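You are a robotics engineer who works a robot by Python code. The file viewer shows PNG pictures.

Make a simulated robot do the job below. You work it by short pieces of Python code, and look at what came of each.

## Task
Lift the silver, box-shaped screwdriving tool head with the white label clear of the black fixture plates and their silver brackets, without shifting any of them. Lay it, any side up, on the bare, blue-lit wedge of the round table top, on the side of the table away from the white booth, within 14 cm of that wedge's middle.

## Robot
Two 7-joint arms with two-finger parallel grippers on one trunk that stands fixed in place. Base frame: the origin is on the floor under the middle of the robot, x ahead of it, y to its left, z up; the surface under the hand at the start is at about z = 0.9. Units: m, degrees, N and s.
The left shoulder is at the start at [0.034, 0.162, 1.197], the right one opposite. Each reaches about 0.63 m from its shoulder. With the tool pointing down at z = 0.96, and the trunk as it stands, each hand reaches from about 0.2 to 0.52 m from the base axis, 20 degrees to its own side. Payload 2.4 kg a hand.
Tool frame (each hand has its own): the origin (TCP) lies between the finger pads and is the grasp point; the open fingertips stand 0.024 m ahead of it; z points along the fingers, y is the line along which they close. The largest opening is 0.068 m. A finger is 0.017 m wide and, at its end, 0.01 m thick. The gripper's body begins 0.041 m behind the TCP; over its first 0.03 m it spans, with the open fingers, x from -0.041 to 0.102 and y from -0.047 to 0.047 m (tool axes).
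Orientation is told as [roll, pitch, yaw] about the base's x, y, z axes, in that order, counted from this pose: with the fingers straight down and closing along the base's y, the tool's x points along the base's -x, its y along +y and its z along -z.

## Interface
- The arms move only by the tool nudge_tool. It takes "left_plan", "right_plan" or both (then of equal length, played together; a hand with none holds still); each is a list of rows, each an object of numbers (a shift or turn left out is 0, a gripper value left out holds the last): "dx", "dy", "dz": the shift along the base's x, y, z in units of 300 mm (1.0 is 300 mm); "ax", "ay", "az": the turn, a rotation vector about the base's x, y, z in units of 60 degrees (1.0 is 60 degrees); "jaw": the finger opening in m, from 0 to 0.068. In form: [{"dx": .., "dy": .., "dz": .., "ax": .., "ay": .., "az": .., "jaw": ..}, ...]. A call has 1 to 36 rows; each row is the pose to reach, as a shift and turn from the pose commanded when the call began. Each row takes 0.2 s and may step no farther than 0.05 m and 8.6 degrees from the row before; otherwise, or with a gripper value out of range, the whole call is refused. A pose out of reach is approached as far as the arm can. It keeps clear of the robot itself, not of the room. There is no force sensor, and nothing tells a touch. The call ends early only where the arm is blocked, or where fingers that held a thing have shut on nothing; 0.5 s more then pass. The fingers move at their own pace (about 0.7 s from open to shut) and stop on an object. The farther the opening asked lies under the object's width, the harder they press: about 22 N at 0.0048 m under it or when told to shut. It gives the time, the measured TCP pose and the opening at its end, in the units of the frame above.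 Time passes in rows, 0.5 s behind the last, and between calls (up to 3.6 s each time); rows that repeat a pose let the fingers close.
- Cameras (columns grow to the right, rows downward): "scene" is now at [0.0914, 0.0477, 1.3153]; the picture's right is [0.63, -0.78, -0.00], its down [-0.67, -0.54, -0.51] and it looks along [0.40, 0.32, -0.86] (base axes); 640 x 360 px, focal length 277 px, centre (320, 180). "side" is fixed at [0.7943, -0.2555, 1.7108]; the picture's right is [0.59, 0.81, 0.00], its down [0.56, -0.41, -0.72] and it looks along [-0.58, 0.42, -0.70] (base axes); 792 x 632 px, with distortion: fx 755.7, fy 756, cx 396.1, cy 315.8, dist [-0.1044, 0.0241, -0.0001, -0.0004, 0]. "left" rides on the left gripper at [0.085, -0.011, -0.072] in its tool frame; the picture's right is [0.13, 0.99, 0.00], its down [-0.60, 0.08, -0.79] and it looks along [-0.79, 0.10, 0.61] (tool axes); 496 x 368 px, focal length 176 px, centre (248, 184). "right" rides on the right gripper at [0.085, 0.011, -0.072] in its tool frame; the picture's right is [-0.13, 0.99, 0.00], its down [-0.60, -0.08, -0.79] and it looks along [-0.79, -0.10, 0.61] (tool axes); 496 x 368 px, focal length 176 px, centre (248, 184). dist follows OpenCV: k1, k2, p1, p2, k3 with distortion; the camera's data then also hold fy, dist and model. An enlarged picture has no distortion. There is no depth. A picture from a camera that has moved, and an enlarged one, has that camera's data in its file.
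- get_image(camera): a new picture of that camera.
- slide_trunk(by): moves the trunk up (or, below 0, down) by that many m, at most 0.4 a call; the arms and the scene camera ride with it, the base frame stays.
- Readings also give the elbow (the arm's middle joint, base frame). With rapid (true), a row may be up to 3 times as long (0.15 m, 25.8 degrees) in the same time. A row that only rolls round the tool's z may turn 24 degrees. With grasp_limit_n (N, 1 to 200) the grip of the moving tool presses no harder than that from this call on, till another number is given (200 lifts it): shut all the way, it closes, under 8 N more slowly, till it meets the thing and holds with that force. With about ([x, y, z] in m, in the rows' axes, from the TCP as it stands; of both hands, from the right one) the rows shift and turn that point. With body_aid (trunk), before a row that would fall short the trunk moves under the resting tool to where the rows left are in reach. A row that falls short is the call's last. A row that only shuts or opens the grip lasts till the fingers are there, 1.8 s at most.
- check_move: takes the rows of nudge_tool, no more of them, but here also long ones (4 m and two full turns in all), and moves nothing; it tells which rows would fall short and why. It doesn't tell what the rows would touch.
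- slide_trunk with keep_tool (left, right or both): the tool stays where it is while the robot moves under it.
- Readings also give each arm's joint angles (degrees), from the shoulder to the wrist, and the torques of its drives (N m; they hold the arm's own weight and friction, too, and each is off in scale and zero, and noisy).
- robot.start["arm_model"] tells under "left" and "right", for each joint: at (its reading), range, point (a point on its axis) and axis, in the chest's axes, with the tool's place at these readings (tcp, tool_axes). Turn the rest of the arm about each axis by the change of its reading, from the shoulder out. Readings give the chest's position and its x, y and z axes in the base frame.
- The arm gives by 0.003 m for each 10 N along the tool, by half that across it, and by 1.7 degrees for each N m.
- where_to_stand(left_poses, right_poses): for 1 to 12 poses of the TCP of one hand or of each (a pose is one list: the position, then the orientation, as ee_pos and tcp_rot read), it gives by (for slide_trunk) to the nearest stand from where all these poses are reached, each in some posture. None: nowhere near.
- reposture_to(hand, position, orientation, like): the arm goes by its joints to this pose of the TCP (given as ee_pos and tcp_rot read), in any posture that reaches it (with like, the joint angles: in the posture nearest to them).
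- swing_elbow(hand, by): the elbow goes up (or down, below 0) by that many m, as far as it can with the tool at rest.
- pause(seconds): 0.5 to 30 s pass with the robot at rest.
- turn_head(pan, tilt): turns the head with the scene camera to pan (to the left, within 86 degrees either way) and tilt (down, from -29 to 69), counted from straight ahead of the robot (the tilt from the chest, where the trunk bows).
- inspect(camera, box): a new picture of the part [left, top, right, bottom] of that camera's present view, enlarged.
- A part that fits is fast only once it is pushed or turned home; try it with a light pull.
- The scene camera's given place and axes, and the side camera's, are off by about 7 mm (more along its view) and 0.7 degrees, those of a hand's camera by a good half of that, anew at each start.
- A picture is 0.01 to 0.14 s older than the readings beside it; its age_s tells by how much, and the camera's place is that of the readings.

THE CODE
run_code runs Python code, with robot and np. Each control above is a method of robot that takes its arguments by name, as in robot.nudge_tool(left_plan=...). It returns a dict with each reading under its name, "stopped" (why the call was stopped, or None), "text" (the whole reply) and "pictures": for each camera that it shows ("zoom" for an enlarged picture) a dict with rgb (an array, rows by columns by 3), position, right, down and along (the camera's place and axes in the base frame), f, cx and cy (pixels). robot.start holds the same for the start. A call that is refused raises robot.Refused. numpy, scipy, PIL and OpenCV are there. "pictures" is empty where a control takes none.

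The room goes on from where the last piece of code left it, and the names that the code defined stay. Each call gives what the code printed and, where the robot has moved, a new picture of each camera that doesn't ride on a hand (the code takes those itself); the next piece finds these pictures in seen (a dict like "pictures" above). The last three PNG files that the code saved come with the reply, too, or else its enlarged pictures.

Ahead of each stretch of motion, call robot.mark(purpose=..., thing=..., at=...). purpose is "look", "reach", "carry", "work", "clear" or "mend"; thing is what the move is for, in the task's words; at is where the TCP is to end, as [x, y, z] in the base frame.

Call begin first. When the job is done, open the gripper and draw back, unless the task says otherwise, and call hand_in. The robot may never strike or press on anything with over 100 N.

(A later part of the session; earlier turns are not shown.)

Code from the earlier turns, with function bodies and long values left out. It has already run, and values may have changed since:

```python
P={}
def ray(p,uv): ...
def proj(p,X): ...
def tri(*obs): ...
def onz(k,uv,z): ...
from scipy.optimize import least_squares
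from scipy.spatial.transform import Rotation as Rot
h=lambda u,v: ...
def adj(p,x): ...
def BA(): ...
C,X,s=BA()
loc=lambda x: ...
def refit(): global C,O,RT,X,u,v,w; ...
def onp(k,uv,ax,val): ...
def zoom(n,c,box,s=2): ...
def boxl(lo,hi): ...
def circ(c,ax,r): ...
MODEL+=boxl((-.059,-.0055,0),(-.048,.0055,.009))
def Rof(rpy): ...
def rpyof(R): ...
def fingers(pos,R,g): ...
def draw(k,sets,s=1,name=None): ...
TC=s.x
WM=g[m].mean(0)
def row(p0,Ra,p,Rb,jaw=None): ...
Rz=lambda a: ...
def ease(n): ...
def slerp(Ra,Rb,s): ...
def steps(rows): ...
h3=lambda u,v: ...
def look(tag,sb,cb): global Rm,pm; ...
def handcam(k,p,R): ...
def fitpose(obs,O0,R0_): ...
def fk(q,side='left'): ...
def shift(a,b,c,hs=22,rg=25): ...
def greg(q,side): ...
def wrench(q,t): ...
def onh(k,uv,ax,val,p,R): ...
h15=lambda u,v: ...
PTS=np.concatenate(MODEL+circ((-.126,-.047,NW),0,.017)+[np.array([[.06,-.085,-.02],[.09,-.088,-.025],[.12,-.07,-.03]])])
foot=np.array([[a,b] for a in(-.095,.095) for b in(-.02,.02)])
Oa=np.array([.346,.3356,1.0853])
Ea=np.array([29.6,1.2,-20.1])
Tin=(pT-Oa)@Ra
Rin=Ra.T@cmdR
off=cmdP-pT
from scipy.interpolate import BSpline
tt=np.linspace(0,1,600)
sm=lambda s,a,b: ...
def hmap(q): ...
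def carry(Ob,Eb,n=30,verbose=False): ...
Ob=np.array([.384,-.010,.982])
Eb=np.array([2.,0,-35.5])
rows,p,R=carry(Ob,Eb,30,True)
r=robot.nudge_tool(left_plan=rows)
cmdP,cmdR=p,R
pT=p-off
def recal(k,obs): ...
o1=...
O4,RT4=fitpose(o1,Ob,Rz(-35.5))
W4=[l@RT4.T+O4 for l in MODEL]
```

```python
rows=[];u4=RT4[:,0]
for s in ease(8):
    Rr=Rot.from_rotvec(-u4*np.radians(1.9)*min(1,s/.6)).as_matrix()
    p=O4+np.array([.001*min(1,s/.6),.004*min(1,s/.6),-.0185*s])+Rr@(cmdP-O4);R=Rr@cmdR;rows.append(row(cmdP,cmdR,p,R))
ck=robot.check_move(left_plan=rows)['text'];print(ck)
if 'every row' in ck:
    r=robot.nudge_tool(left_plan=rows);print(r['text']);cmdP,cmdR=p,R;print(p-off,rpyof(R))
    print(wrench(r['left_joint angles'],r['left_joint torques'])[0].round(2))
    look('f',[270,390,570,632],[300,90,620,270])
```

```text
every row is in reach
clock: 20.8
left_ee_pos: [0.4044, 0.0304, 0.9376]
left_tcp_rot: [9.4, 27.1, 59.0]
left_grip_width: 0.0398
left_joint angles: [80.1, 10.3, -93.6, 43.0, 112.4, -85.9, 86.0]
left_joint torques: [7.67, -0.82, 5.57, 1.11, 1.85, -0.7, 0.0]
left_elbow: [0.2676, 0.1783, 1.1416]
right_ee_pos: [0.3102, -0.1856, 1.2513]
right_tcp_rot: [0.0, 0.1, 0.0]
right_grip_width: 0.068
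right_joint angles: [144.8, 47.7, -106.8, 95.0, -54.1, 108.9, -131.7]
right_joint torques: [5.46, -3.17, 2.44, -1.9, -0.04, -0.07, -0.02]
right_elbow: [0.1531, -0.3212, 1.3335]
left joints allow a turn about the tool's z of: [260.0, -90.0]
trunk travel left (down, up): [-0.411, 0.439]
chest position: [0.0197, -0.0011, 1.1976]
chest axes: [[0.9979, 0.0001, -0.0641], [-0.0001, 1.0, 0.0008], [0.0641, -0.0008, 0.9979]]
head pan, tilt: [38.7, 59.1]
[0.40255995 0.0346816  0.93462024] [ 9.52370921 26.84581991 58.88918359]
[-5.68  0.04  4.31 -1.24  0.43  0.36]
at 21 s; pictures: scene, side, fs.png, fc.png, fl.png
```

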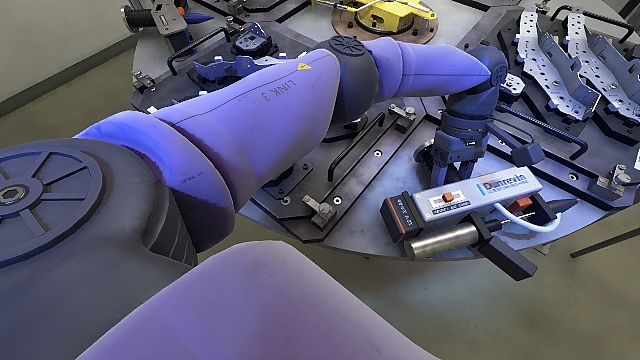

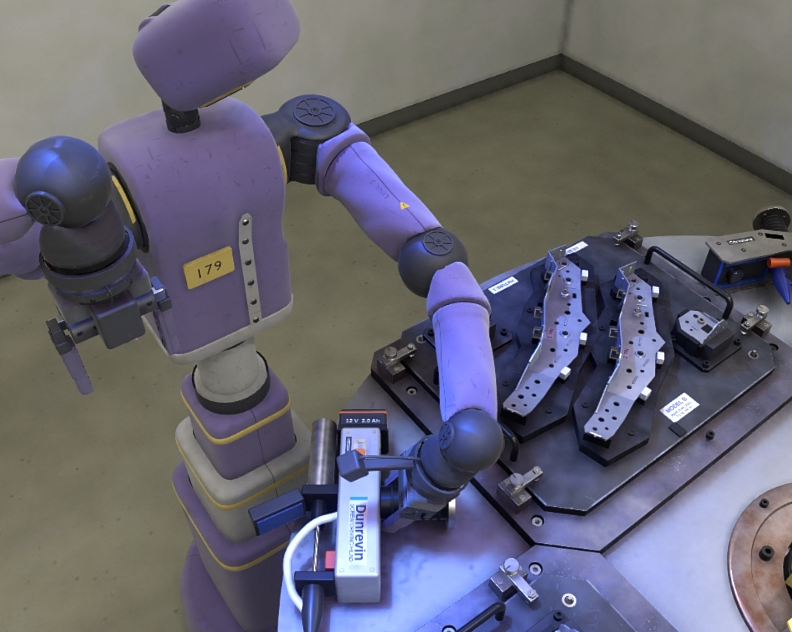

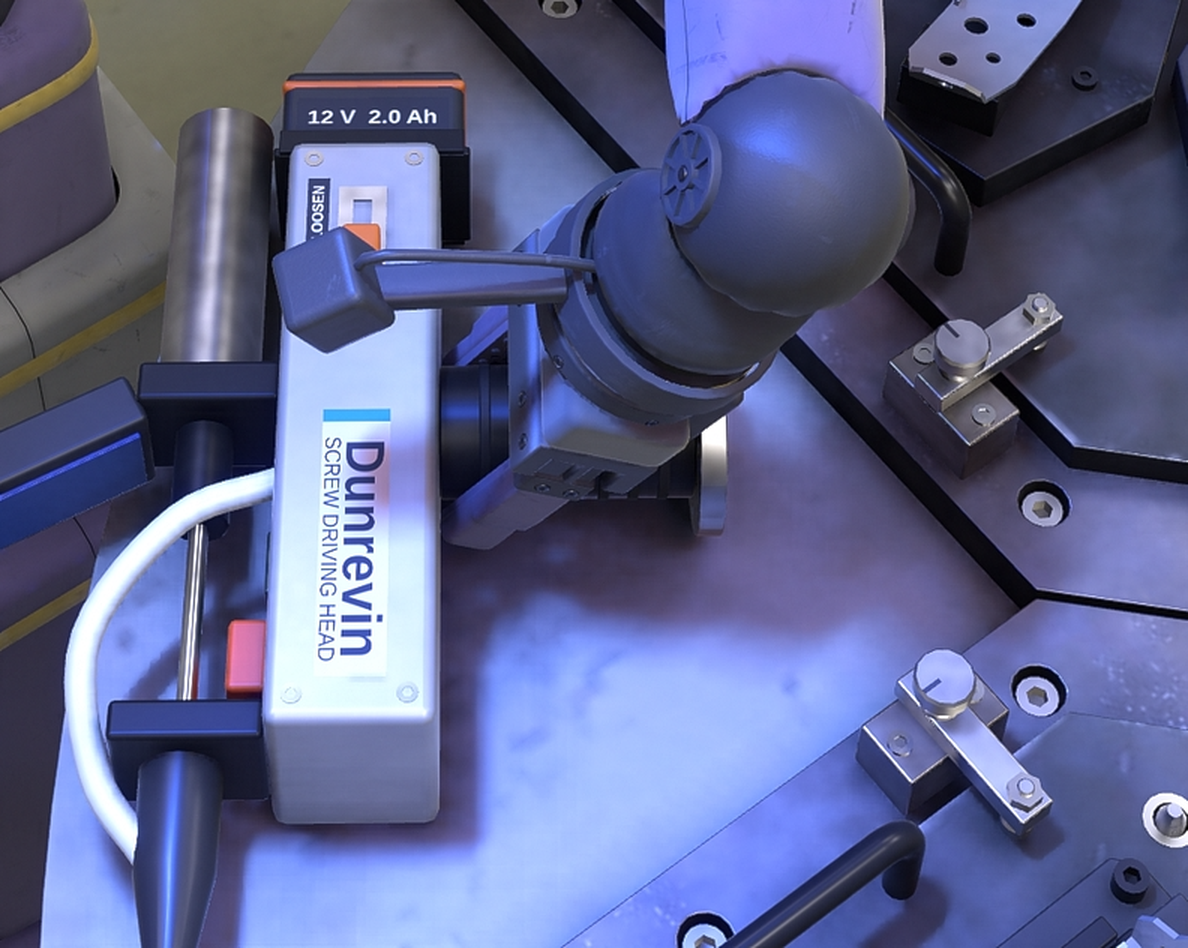

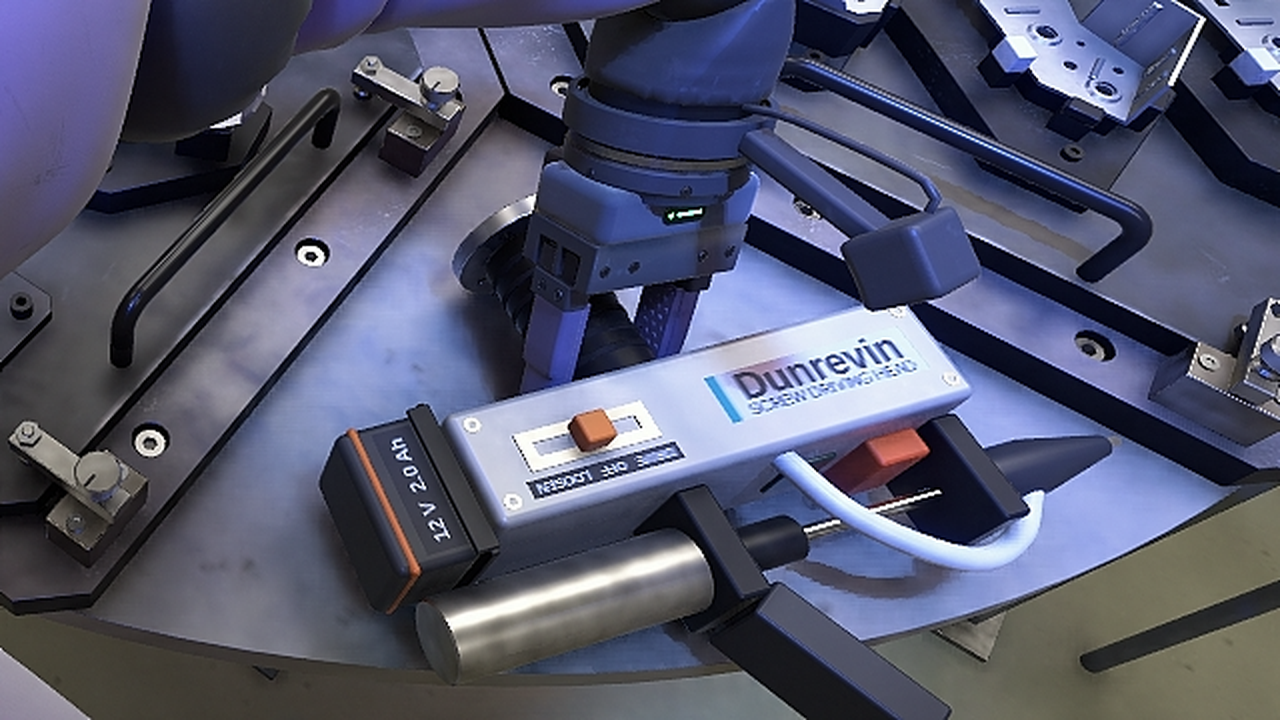

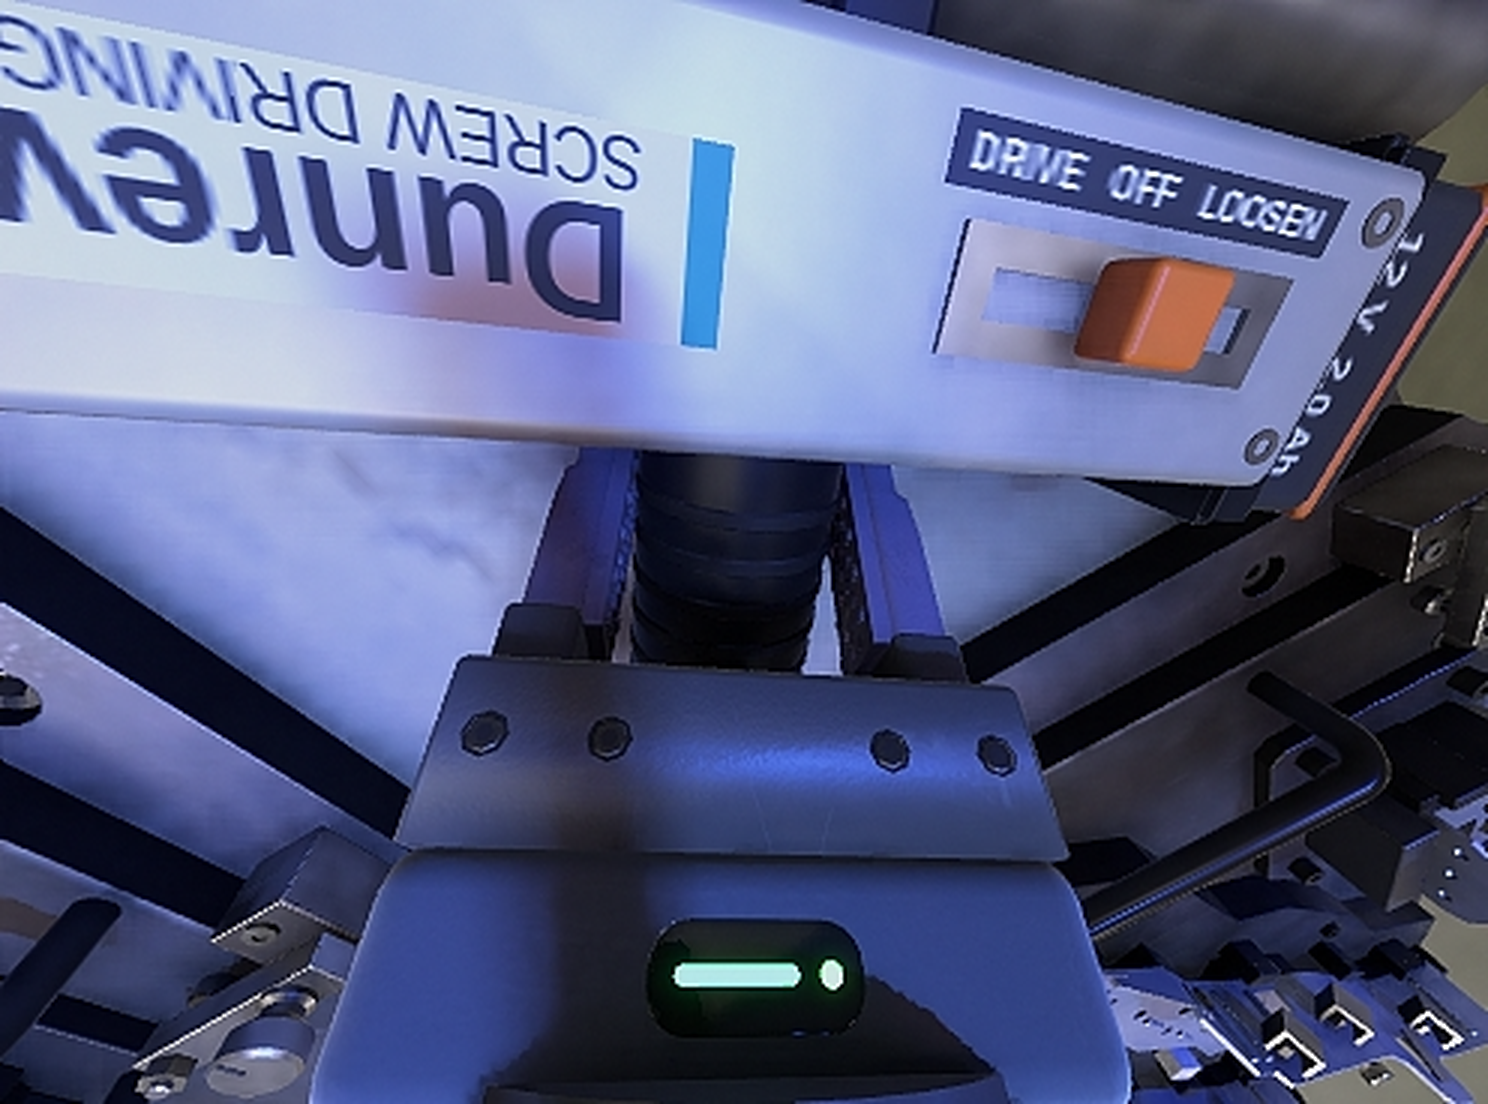

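```python
v4=Rz(-35.7)[:,1]
rows=[dict(jaw=.062)]
for s in ease(10):
    z=.13*s;p=cmdP+[0,0,z]+v4*.018*(1-np.exp(-z/.07))
    rows.append(row(cmdP,cmdR,p,cmdR,.062 if s<.15 else .068))
ck=robot.check_move(left_plan=rows)['text'];print(ck)
if 'every row' in ck:
    robot.mark(purpose='clear',thing='silver screwdriving tool head',at=[float(x) for x in p])
    r=robot.nudge_tool(left_plan=rows);print(r['text']);cmdP=p
    zoom('gs','side',[270,390,570,632],1.5);zoom('gc','scene',[300,90,620,270]);zoom('gb','side',[460,200,700,460],1.5)
```

```text
every row is in reach
clock: 24.7
left_ee_pos: [0.4116, 0.0472, 1.0648]
left_tcp_rot: [9.6, 26.8, 59.0]
left_grip_width: 0.0677
left_joint angles: [95.8, 15.7, -90.8, 50.6, 119.2, -98.8, 94.1]
left_joint torques: [6.77, -0.19, 4.0, -0.46, 0.48, -0.13, -0.06]
left_elbow: [0.2745, 0.2033, 1.2059]
right_ee_pos: [0.3102, -0.1854, 1.2508]
right_tcp_rot: [0.0, 0.1, 0.0]
right_grip_width: 0.068
right_joint angles: [144.6, 47.5, -106.8, 94.7, -54.2, 108.9, -131.9]
right_joint torques: [5.79, -2.79, 2.98, -1.69, 0.08, 0.01, 0.01]
right_elbow: [0.152, -0.3202, 1.3321]
left joints allow a turn about the tool's z of: [260.0, -80.0]
trunk travel left (down, up): [-0.411, 0.439]
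chest position: [0.0193, -0.001, 1.1974]
chest axes: [[0.998, 0.0, -0.0638], [0.0, 1.0, 0.0007], [0.0638, -0.0007, 0.998]]
head pan, tilt: [38.7, 59.1]
at 25 s; pictures: scene, side, gs.png, gc.png, gb.png
```

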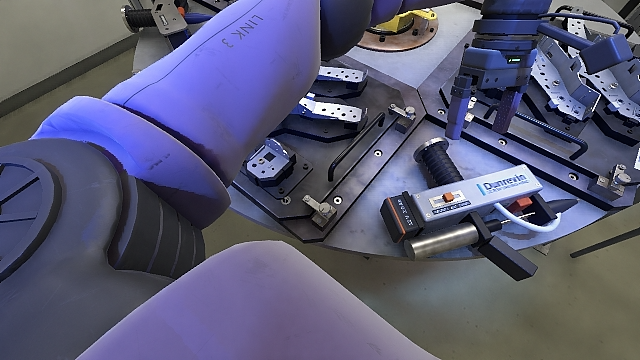

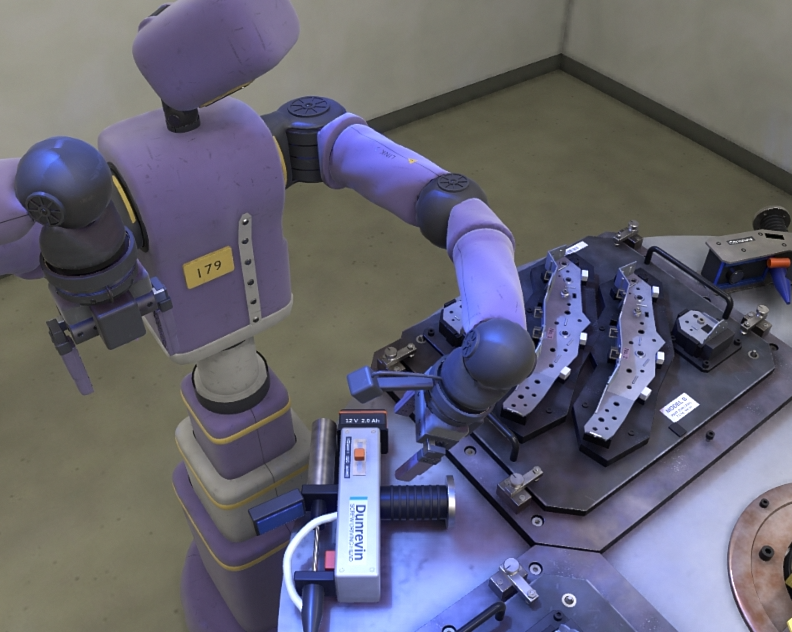

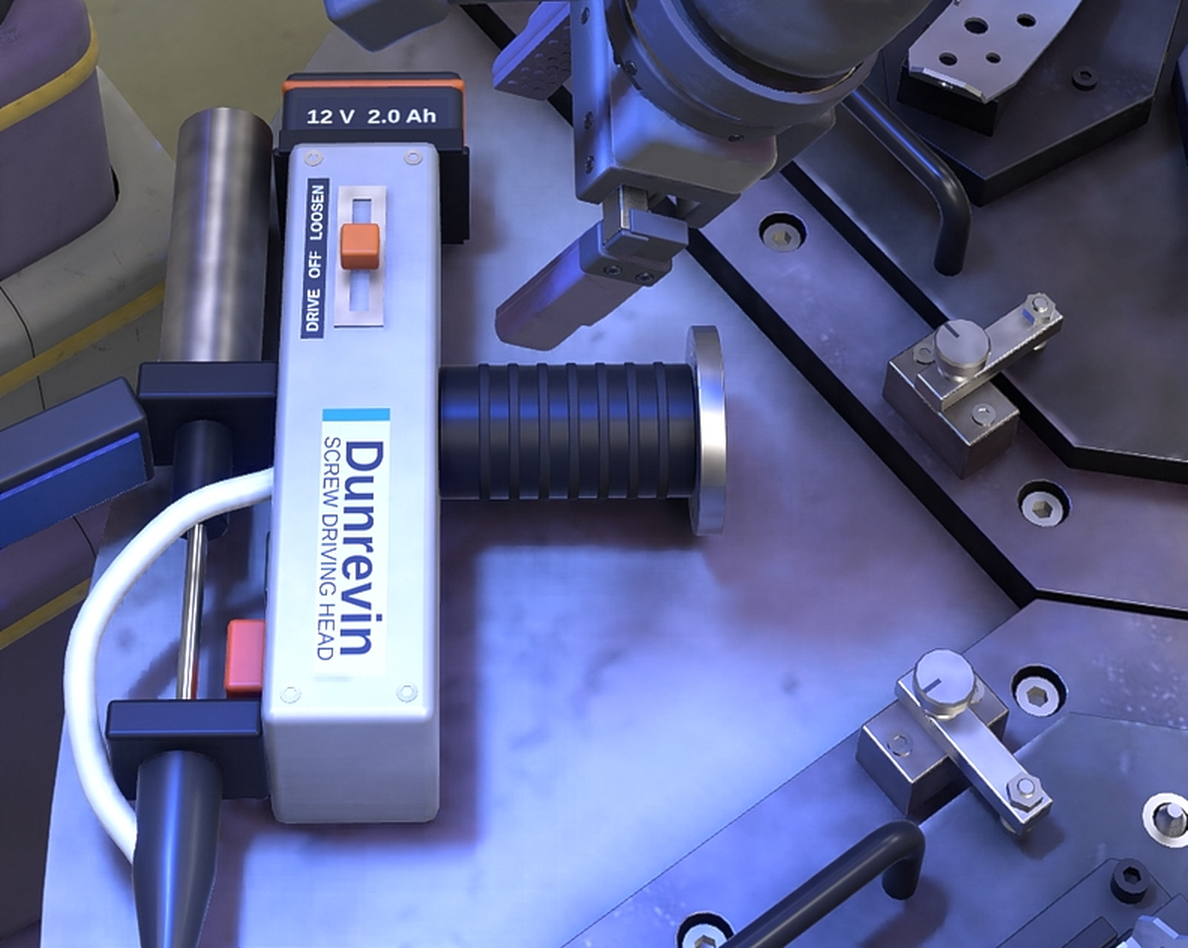

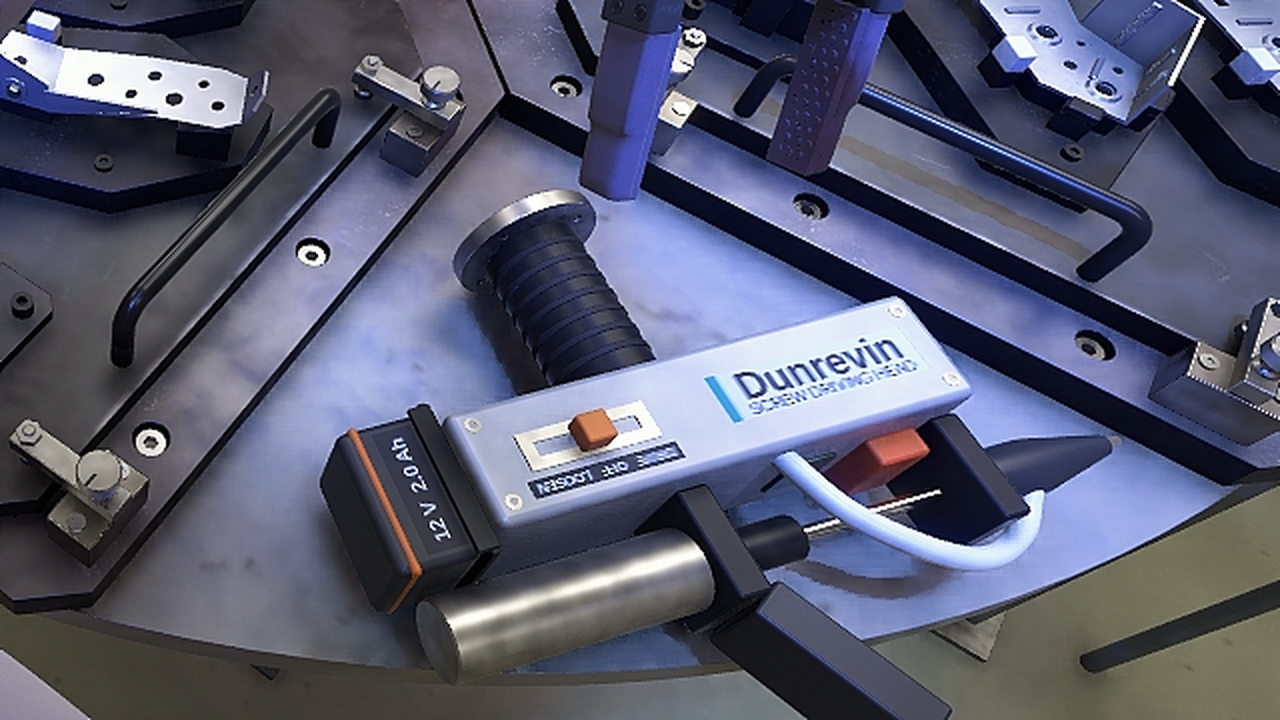

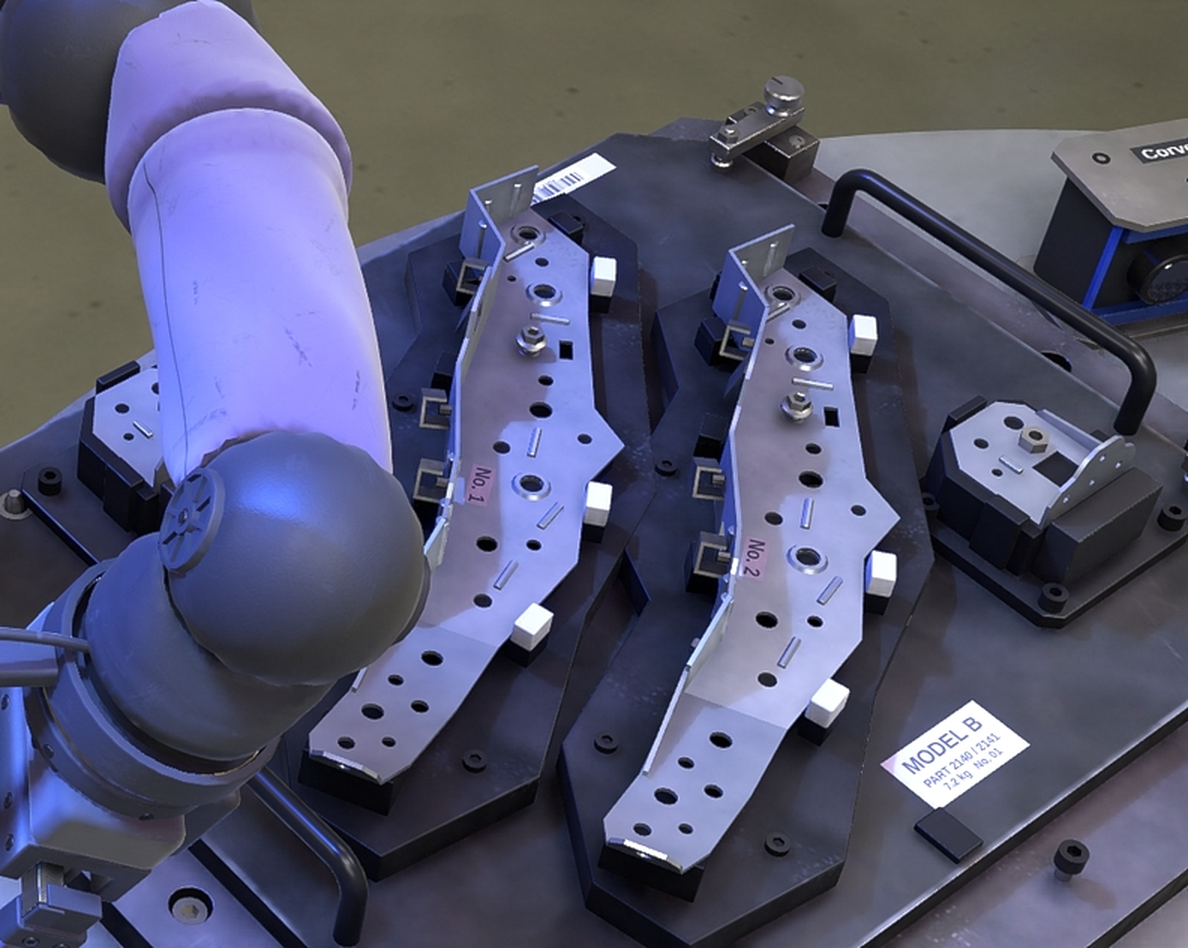

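```python
recal('gc',{'b1m':h(312,255),'b1o':h(151,442),'b2i':h(565,88),'b2m':h(810,209),'b2o':h(1094,348),'k1':h(441,79),'k1o':h(99,469)})
o1=[('gs','bc',h15(313,159)),('gs','bn',h15(413,158)),('gs','fc',h15(290,694)),('gs','fn',h15(406,693)),('gs','l1',h15(323,409)),('gs','l2',h15(390,408)),
('gc','bc',h(514,501)),('gc','bn',h(473,425)),('gc','fc',h(951,379)),('gc','fn',h(897,311)),('gc','tip',h(1122,439))]
O5,RT5=fitpose(o1,O4,RT4);q=PTS@RT5.T+O5
print(O5,Rot.from_matrix(RT5).as_euler('xyz',degrees=True),'to middle',np.linalg.norm(O5[:2]-WM),'gaps',.535-q[:,0].max(),.136-q[:,1].max())
print('switch',onh('gs',h15(360,239),2,.0089,O5,RT5))
for n,c in dict(br1=(240,485),br2=(535,390),small=(680,300),plate=(635,505)).items():
    d=shift('z1','gb',c,18,12);print(n,d,onz('gb',(c[0]+d[0],c[1]+d[1]),.966)-onz('gb',c,.966))
```

```text
[-0.0005  0.0001 -0.0002 -0.0005 -0.0006  0.0003] [-0.1  0.1 -1.  -0.7  1.   0.2  1.  -1.  -0.7 -0.6 -0.2  1.6 -0.   0.6
 -0.3  0.  -0.1 -0.3 -0.4  0.2]
res [-0.3 -0.9  0.5  0.5 -0.  -0.8  0.4  0.2 -1.1  0.3 -0.8  1.  -0.3 -0.2
 -0.7 -0.3  0.6 -0.5  0.2 -0.  -0.8 -0.2]
[ 0.38543918 -0.00983599  0.96645786] [-1.47506900e+00 -2.58125928e-02 -3.54164699e+01] to middle 0.02741013400276914 gaps 0.03708177220375192 0.03216041755147572
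switch [-0.0534 -0.0001  0.0089]
br1 (5.5, -1.25, 0.98) [0.0011 0.003  0.    ]
br2 (-0.5, 0.25, 0.92) [ 0.     -0.0004  0.    ]
small (0.0, 0.0, 0.98) [0. 0. 0.]
plate (0.0, 0.0, 0.98) [0. 0. 0.]
at 25 s; pictures: none, as the robot has not moved
```

Request:
hand_in()

```text
Handed in.
```

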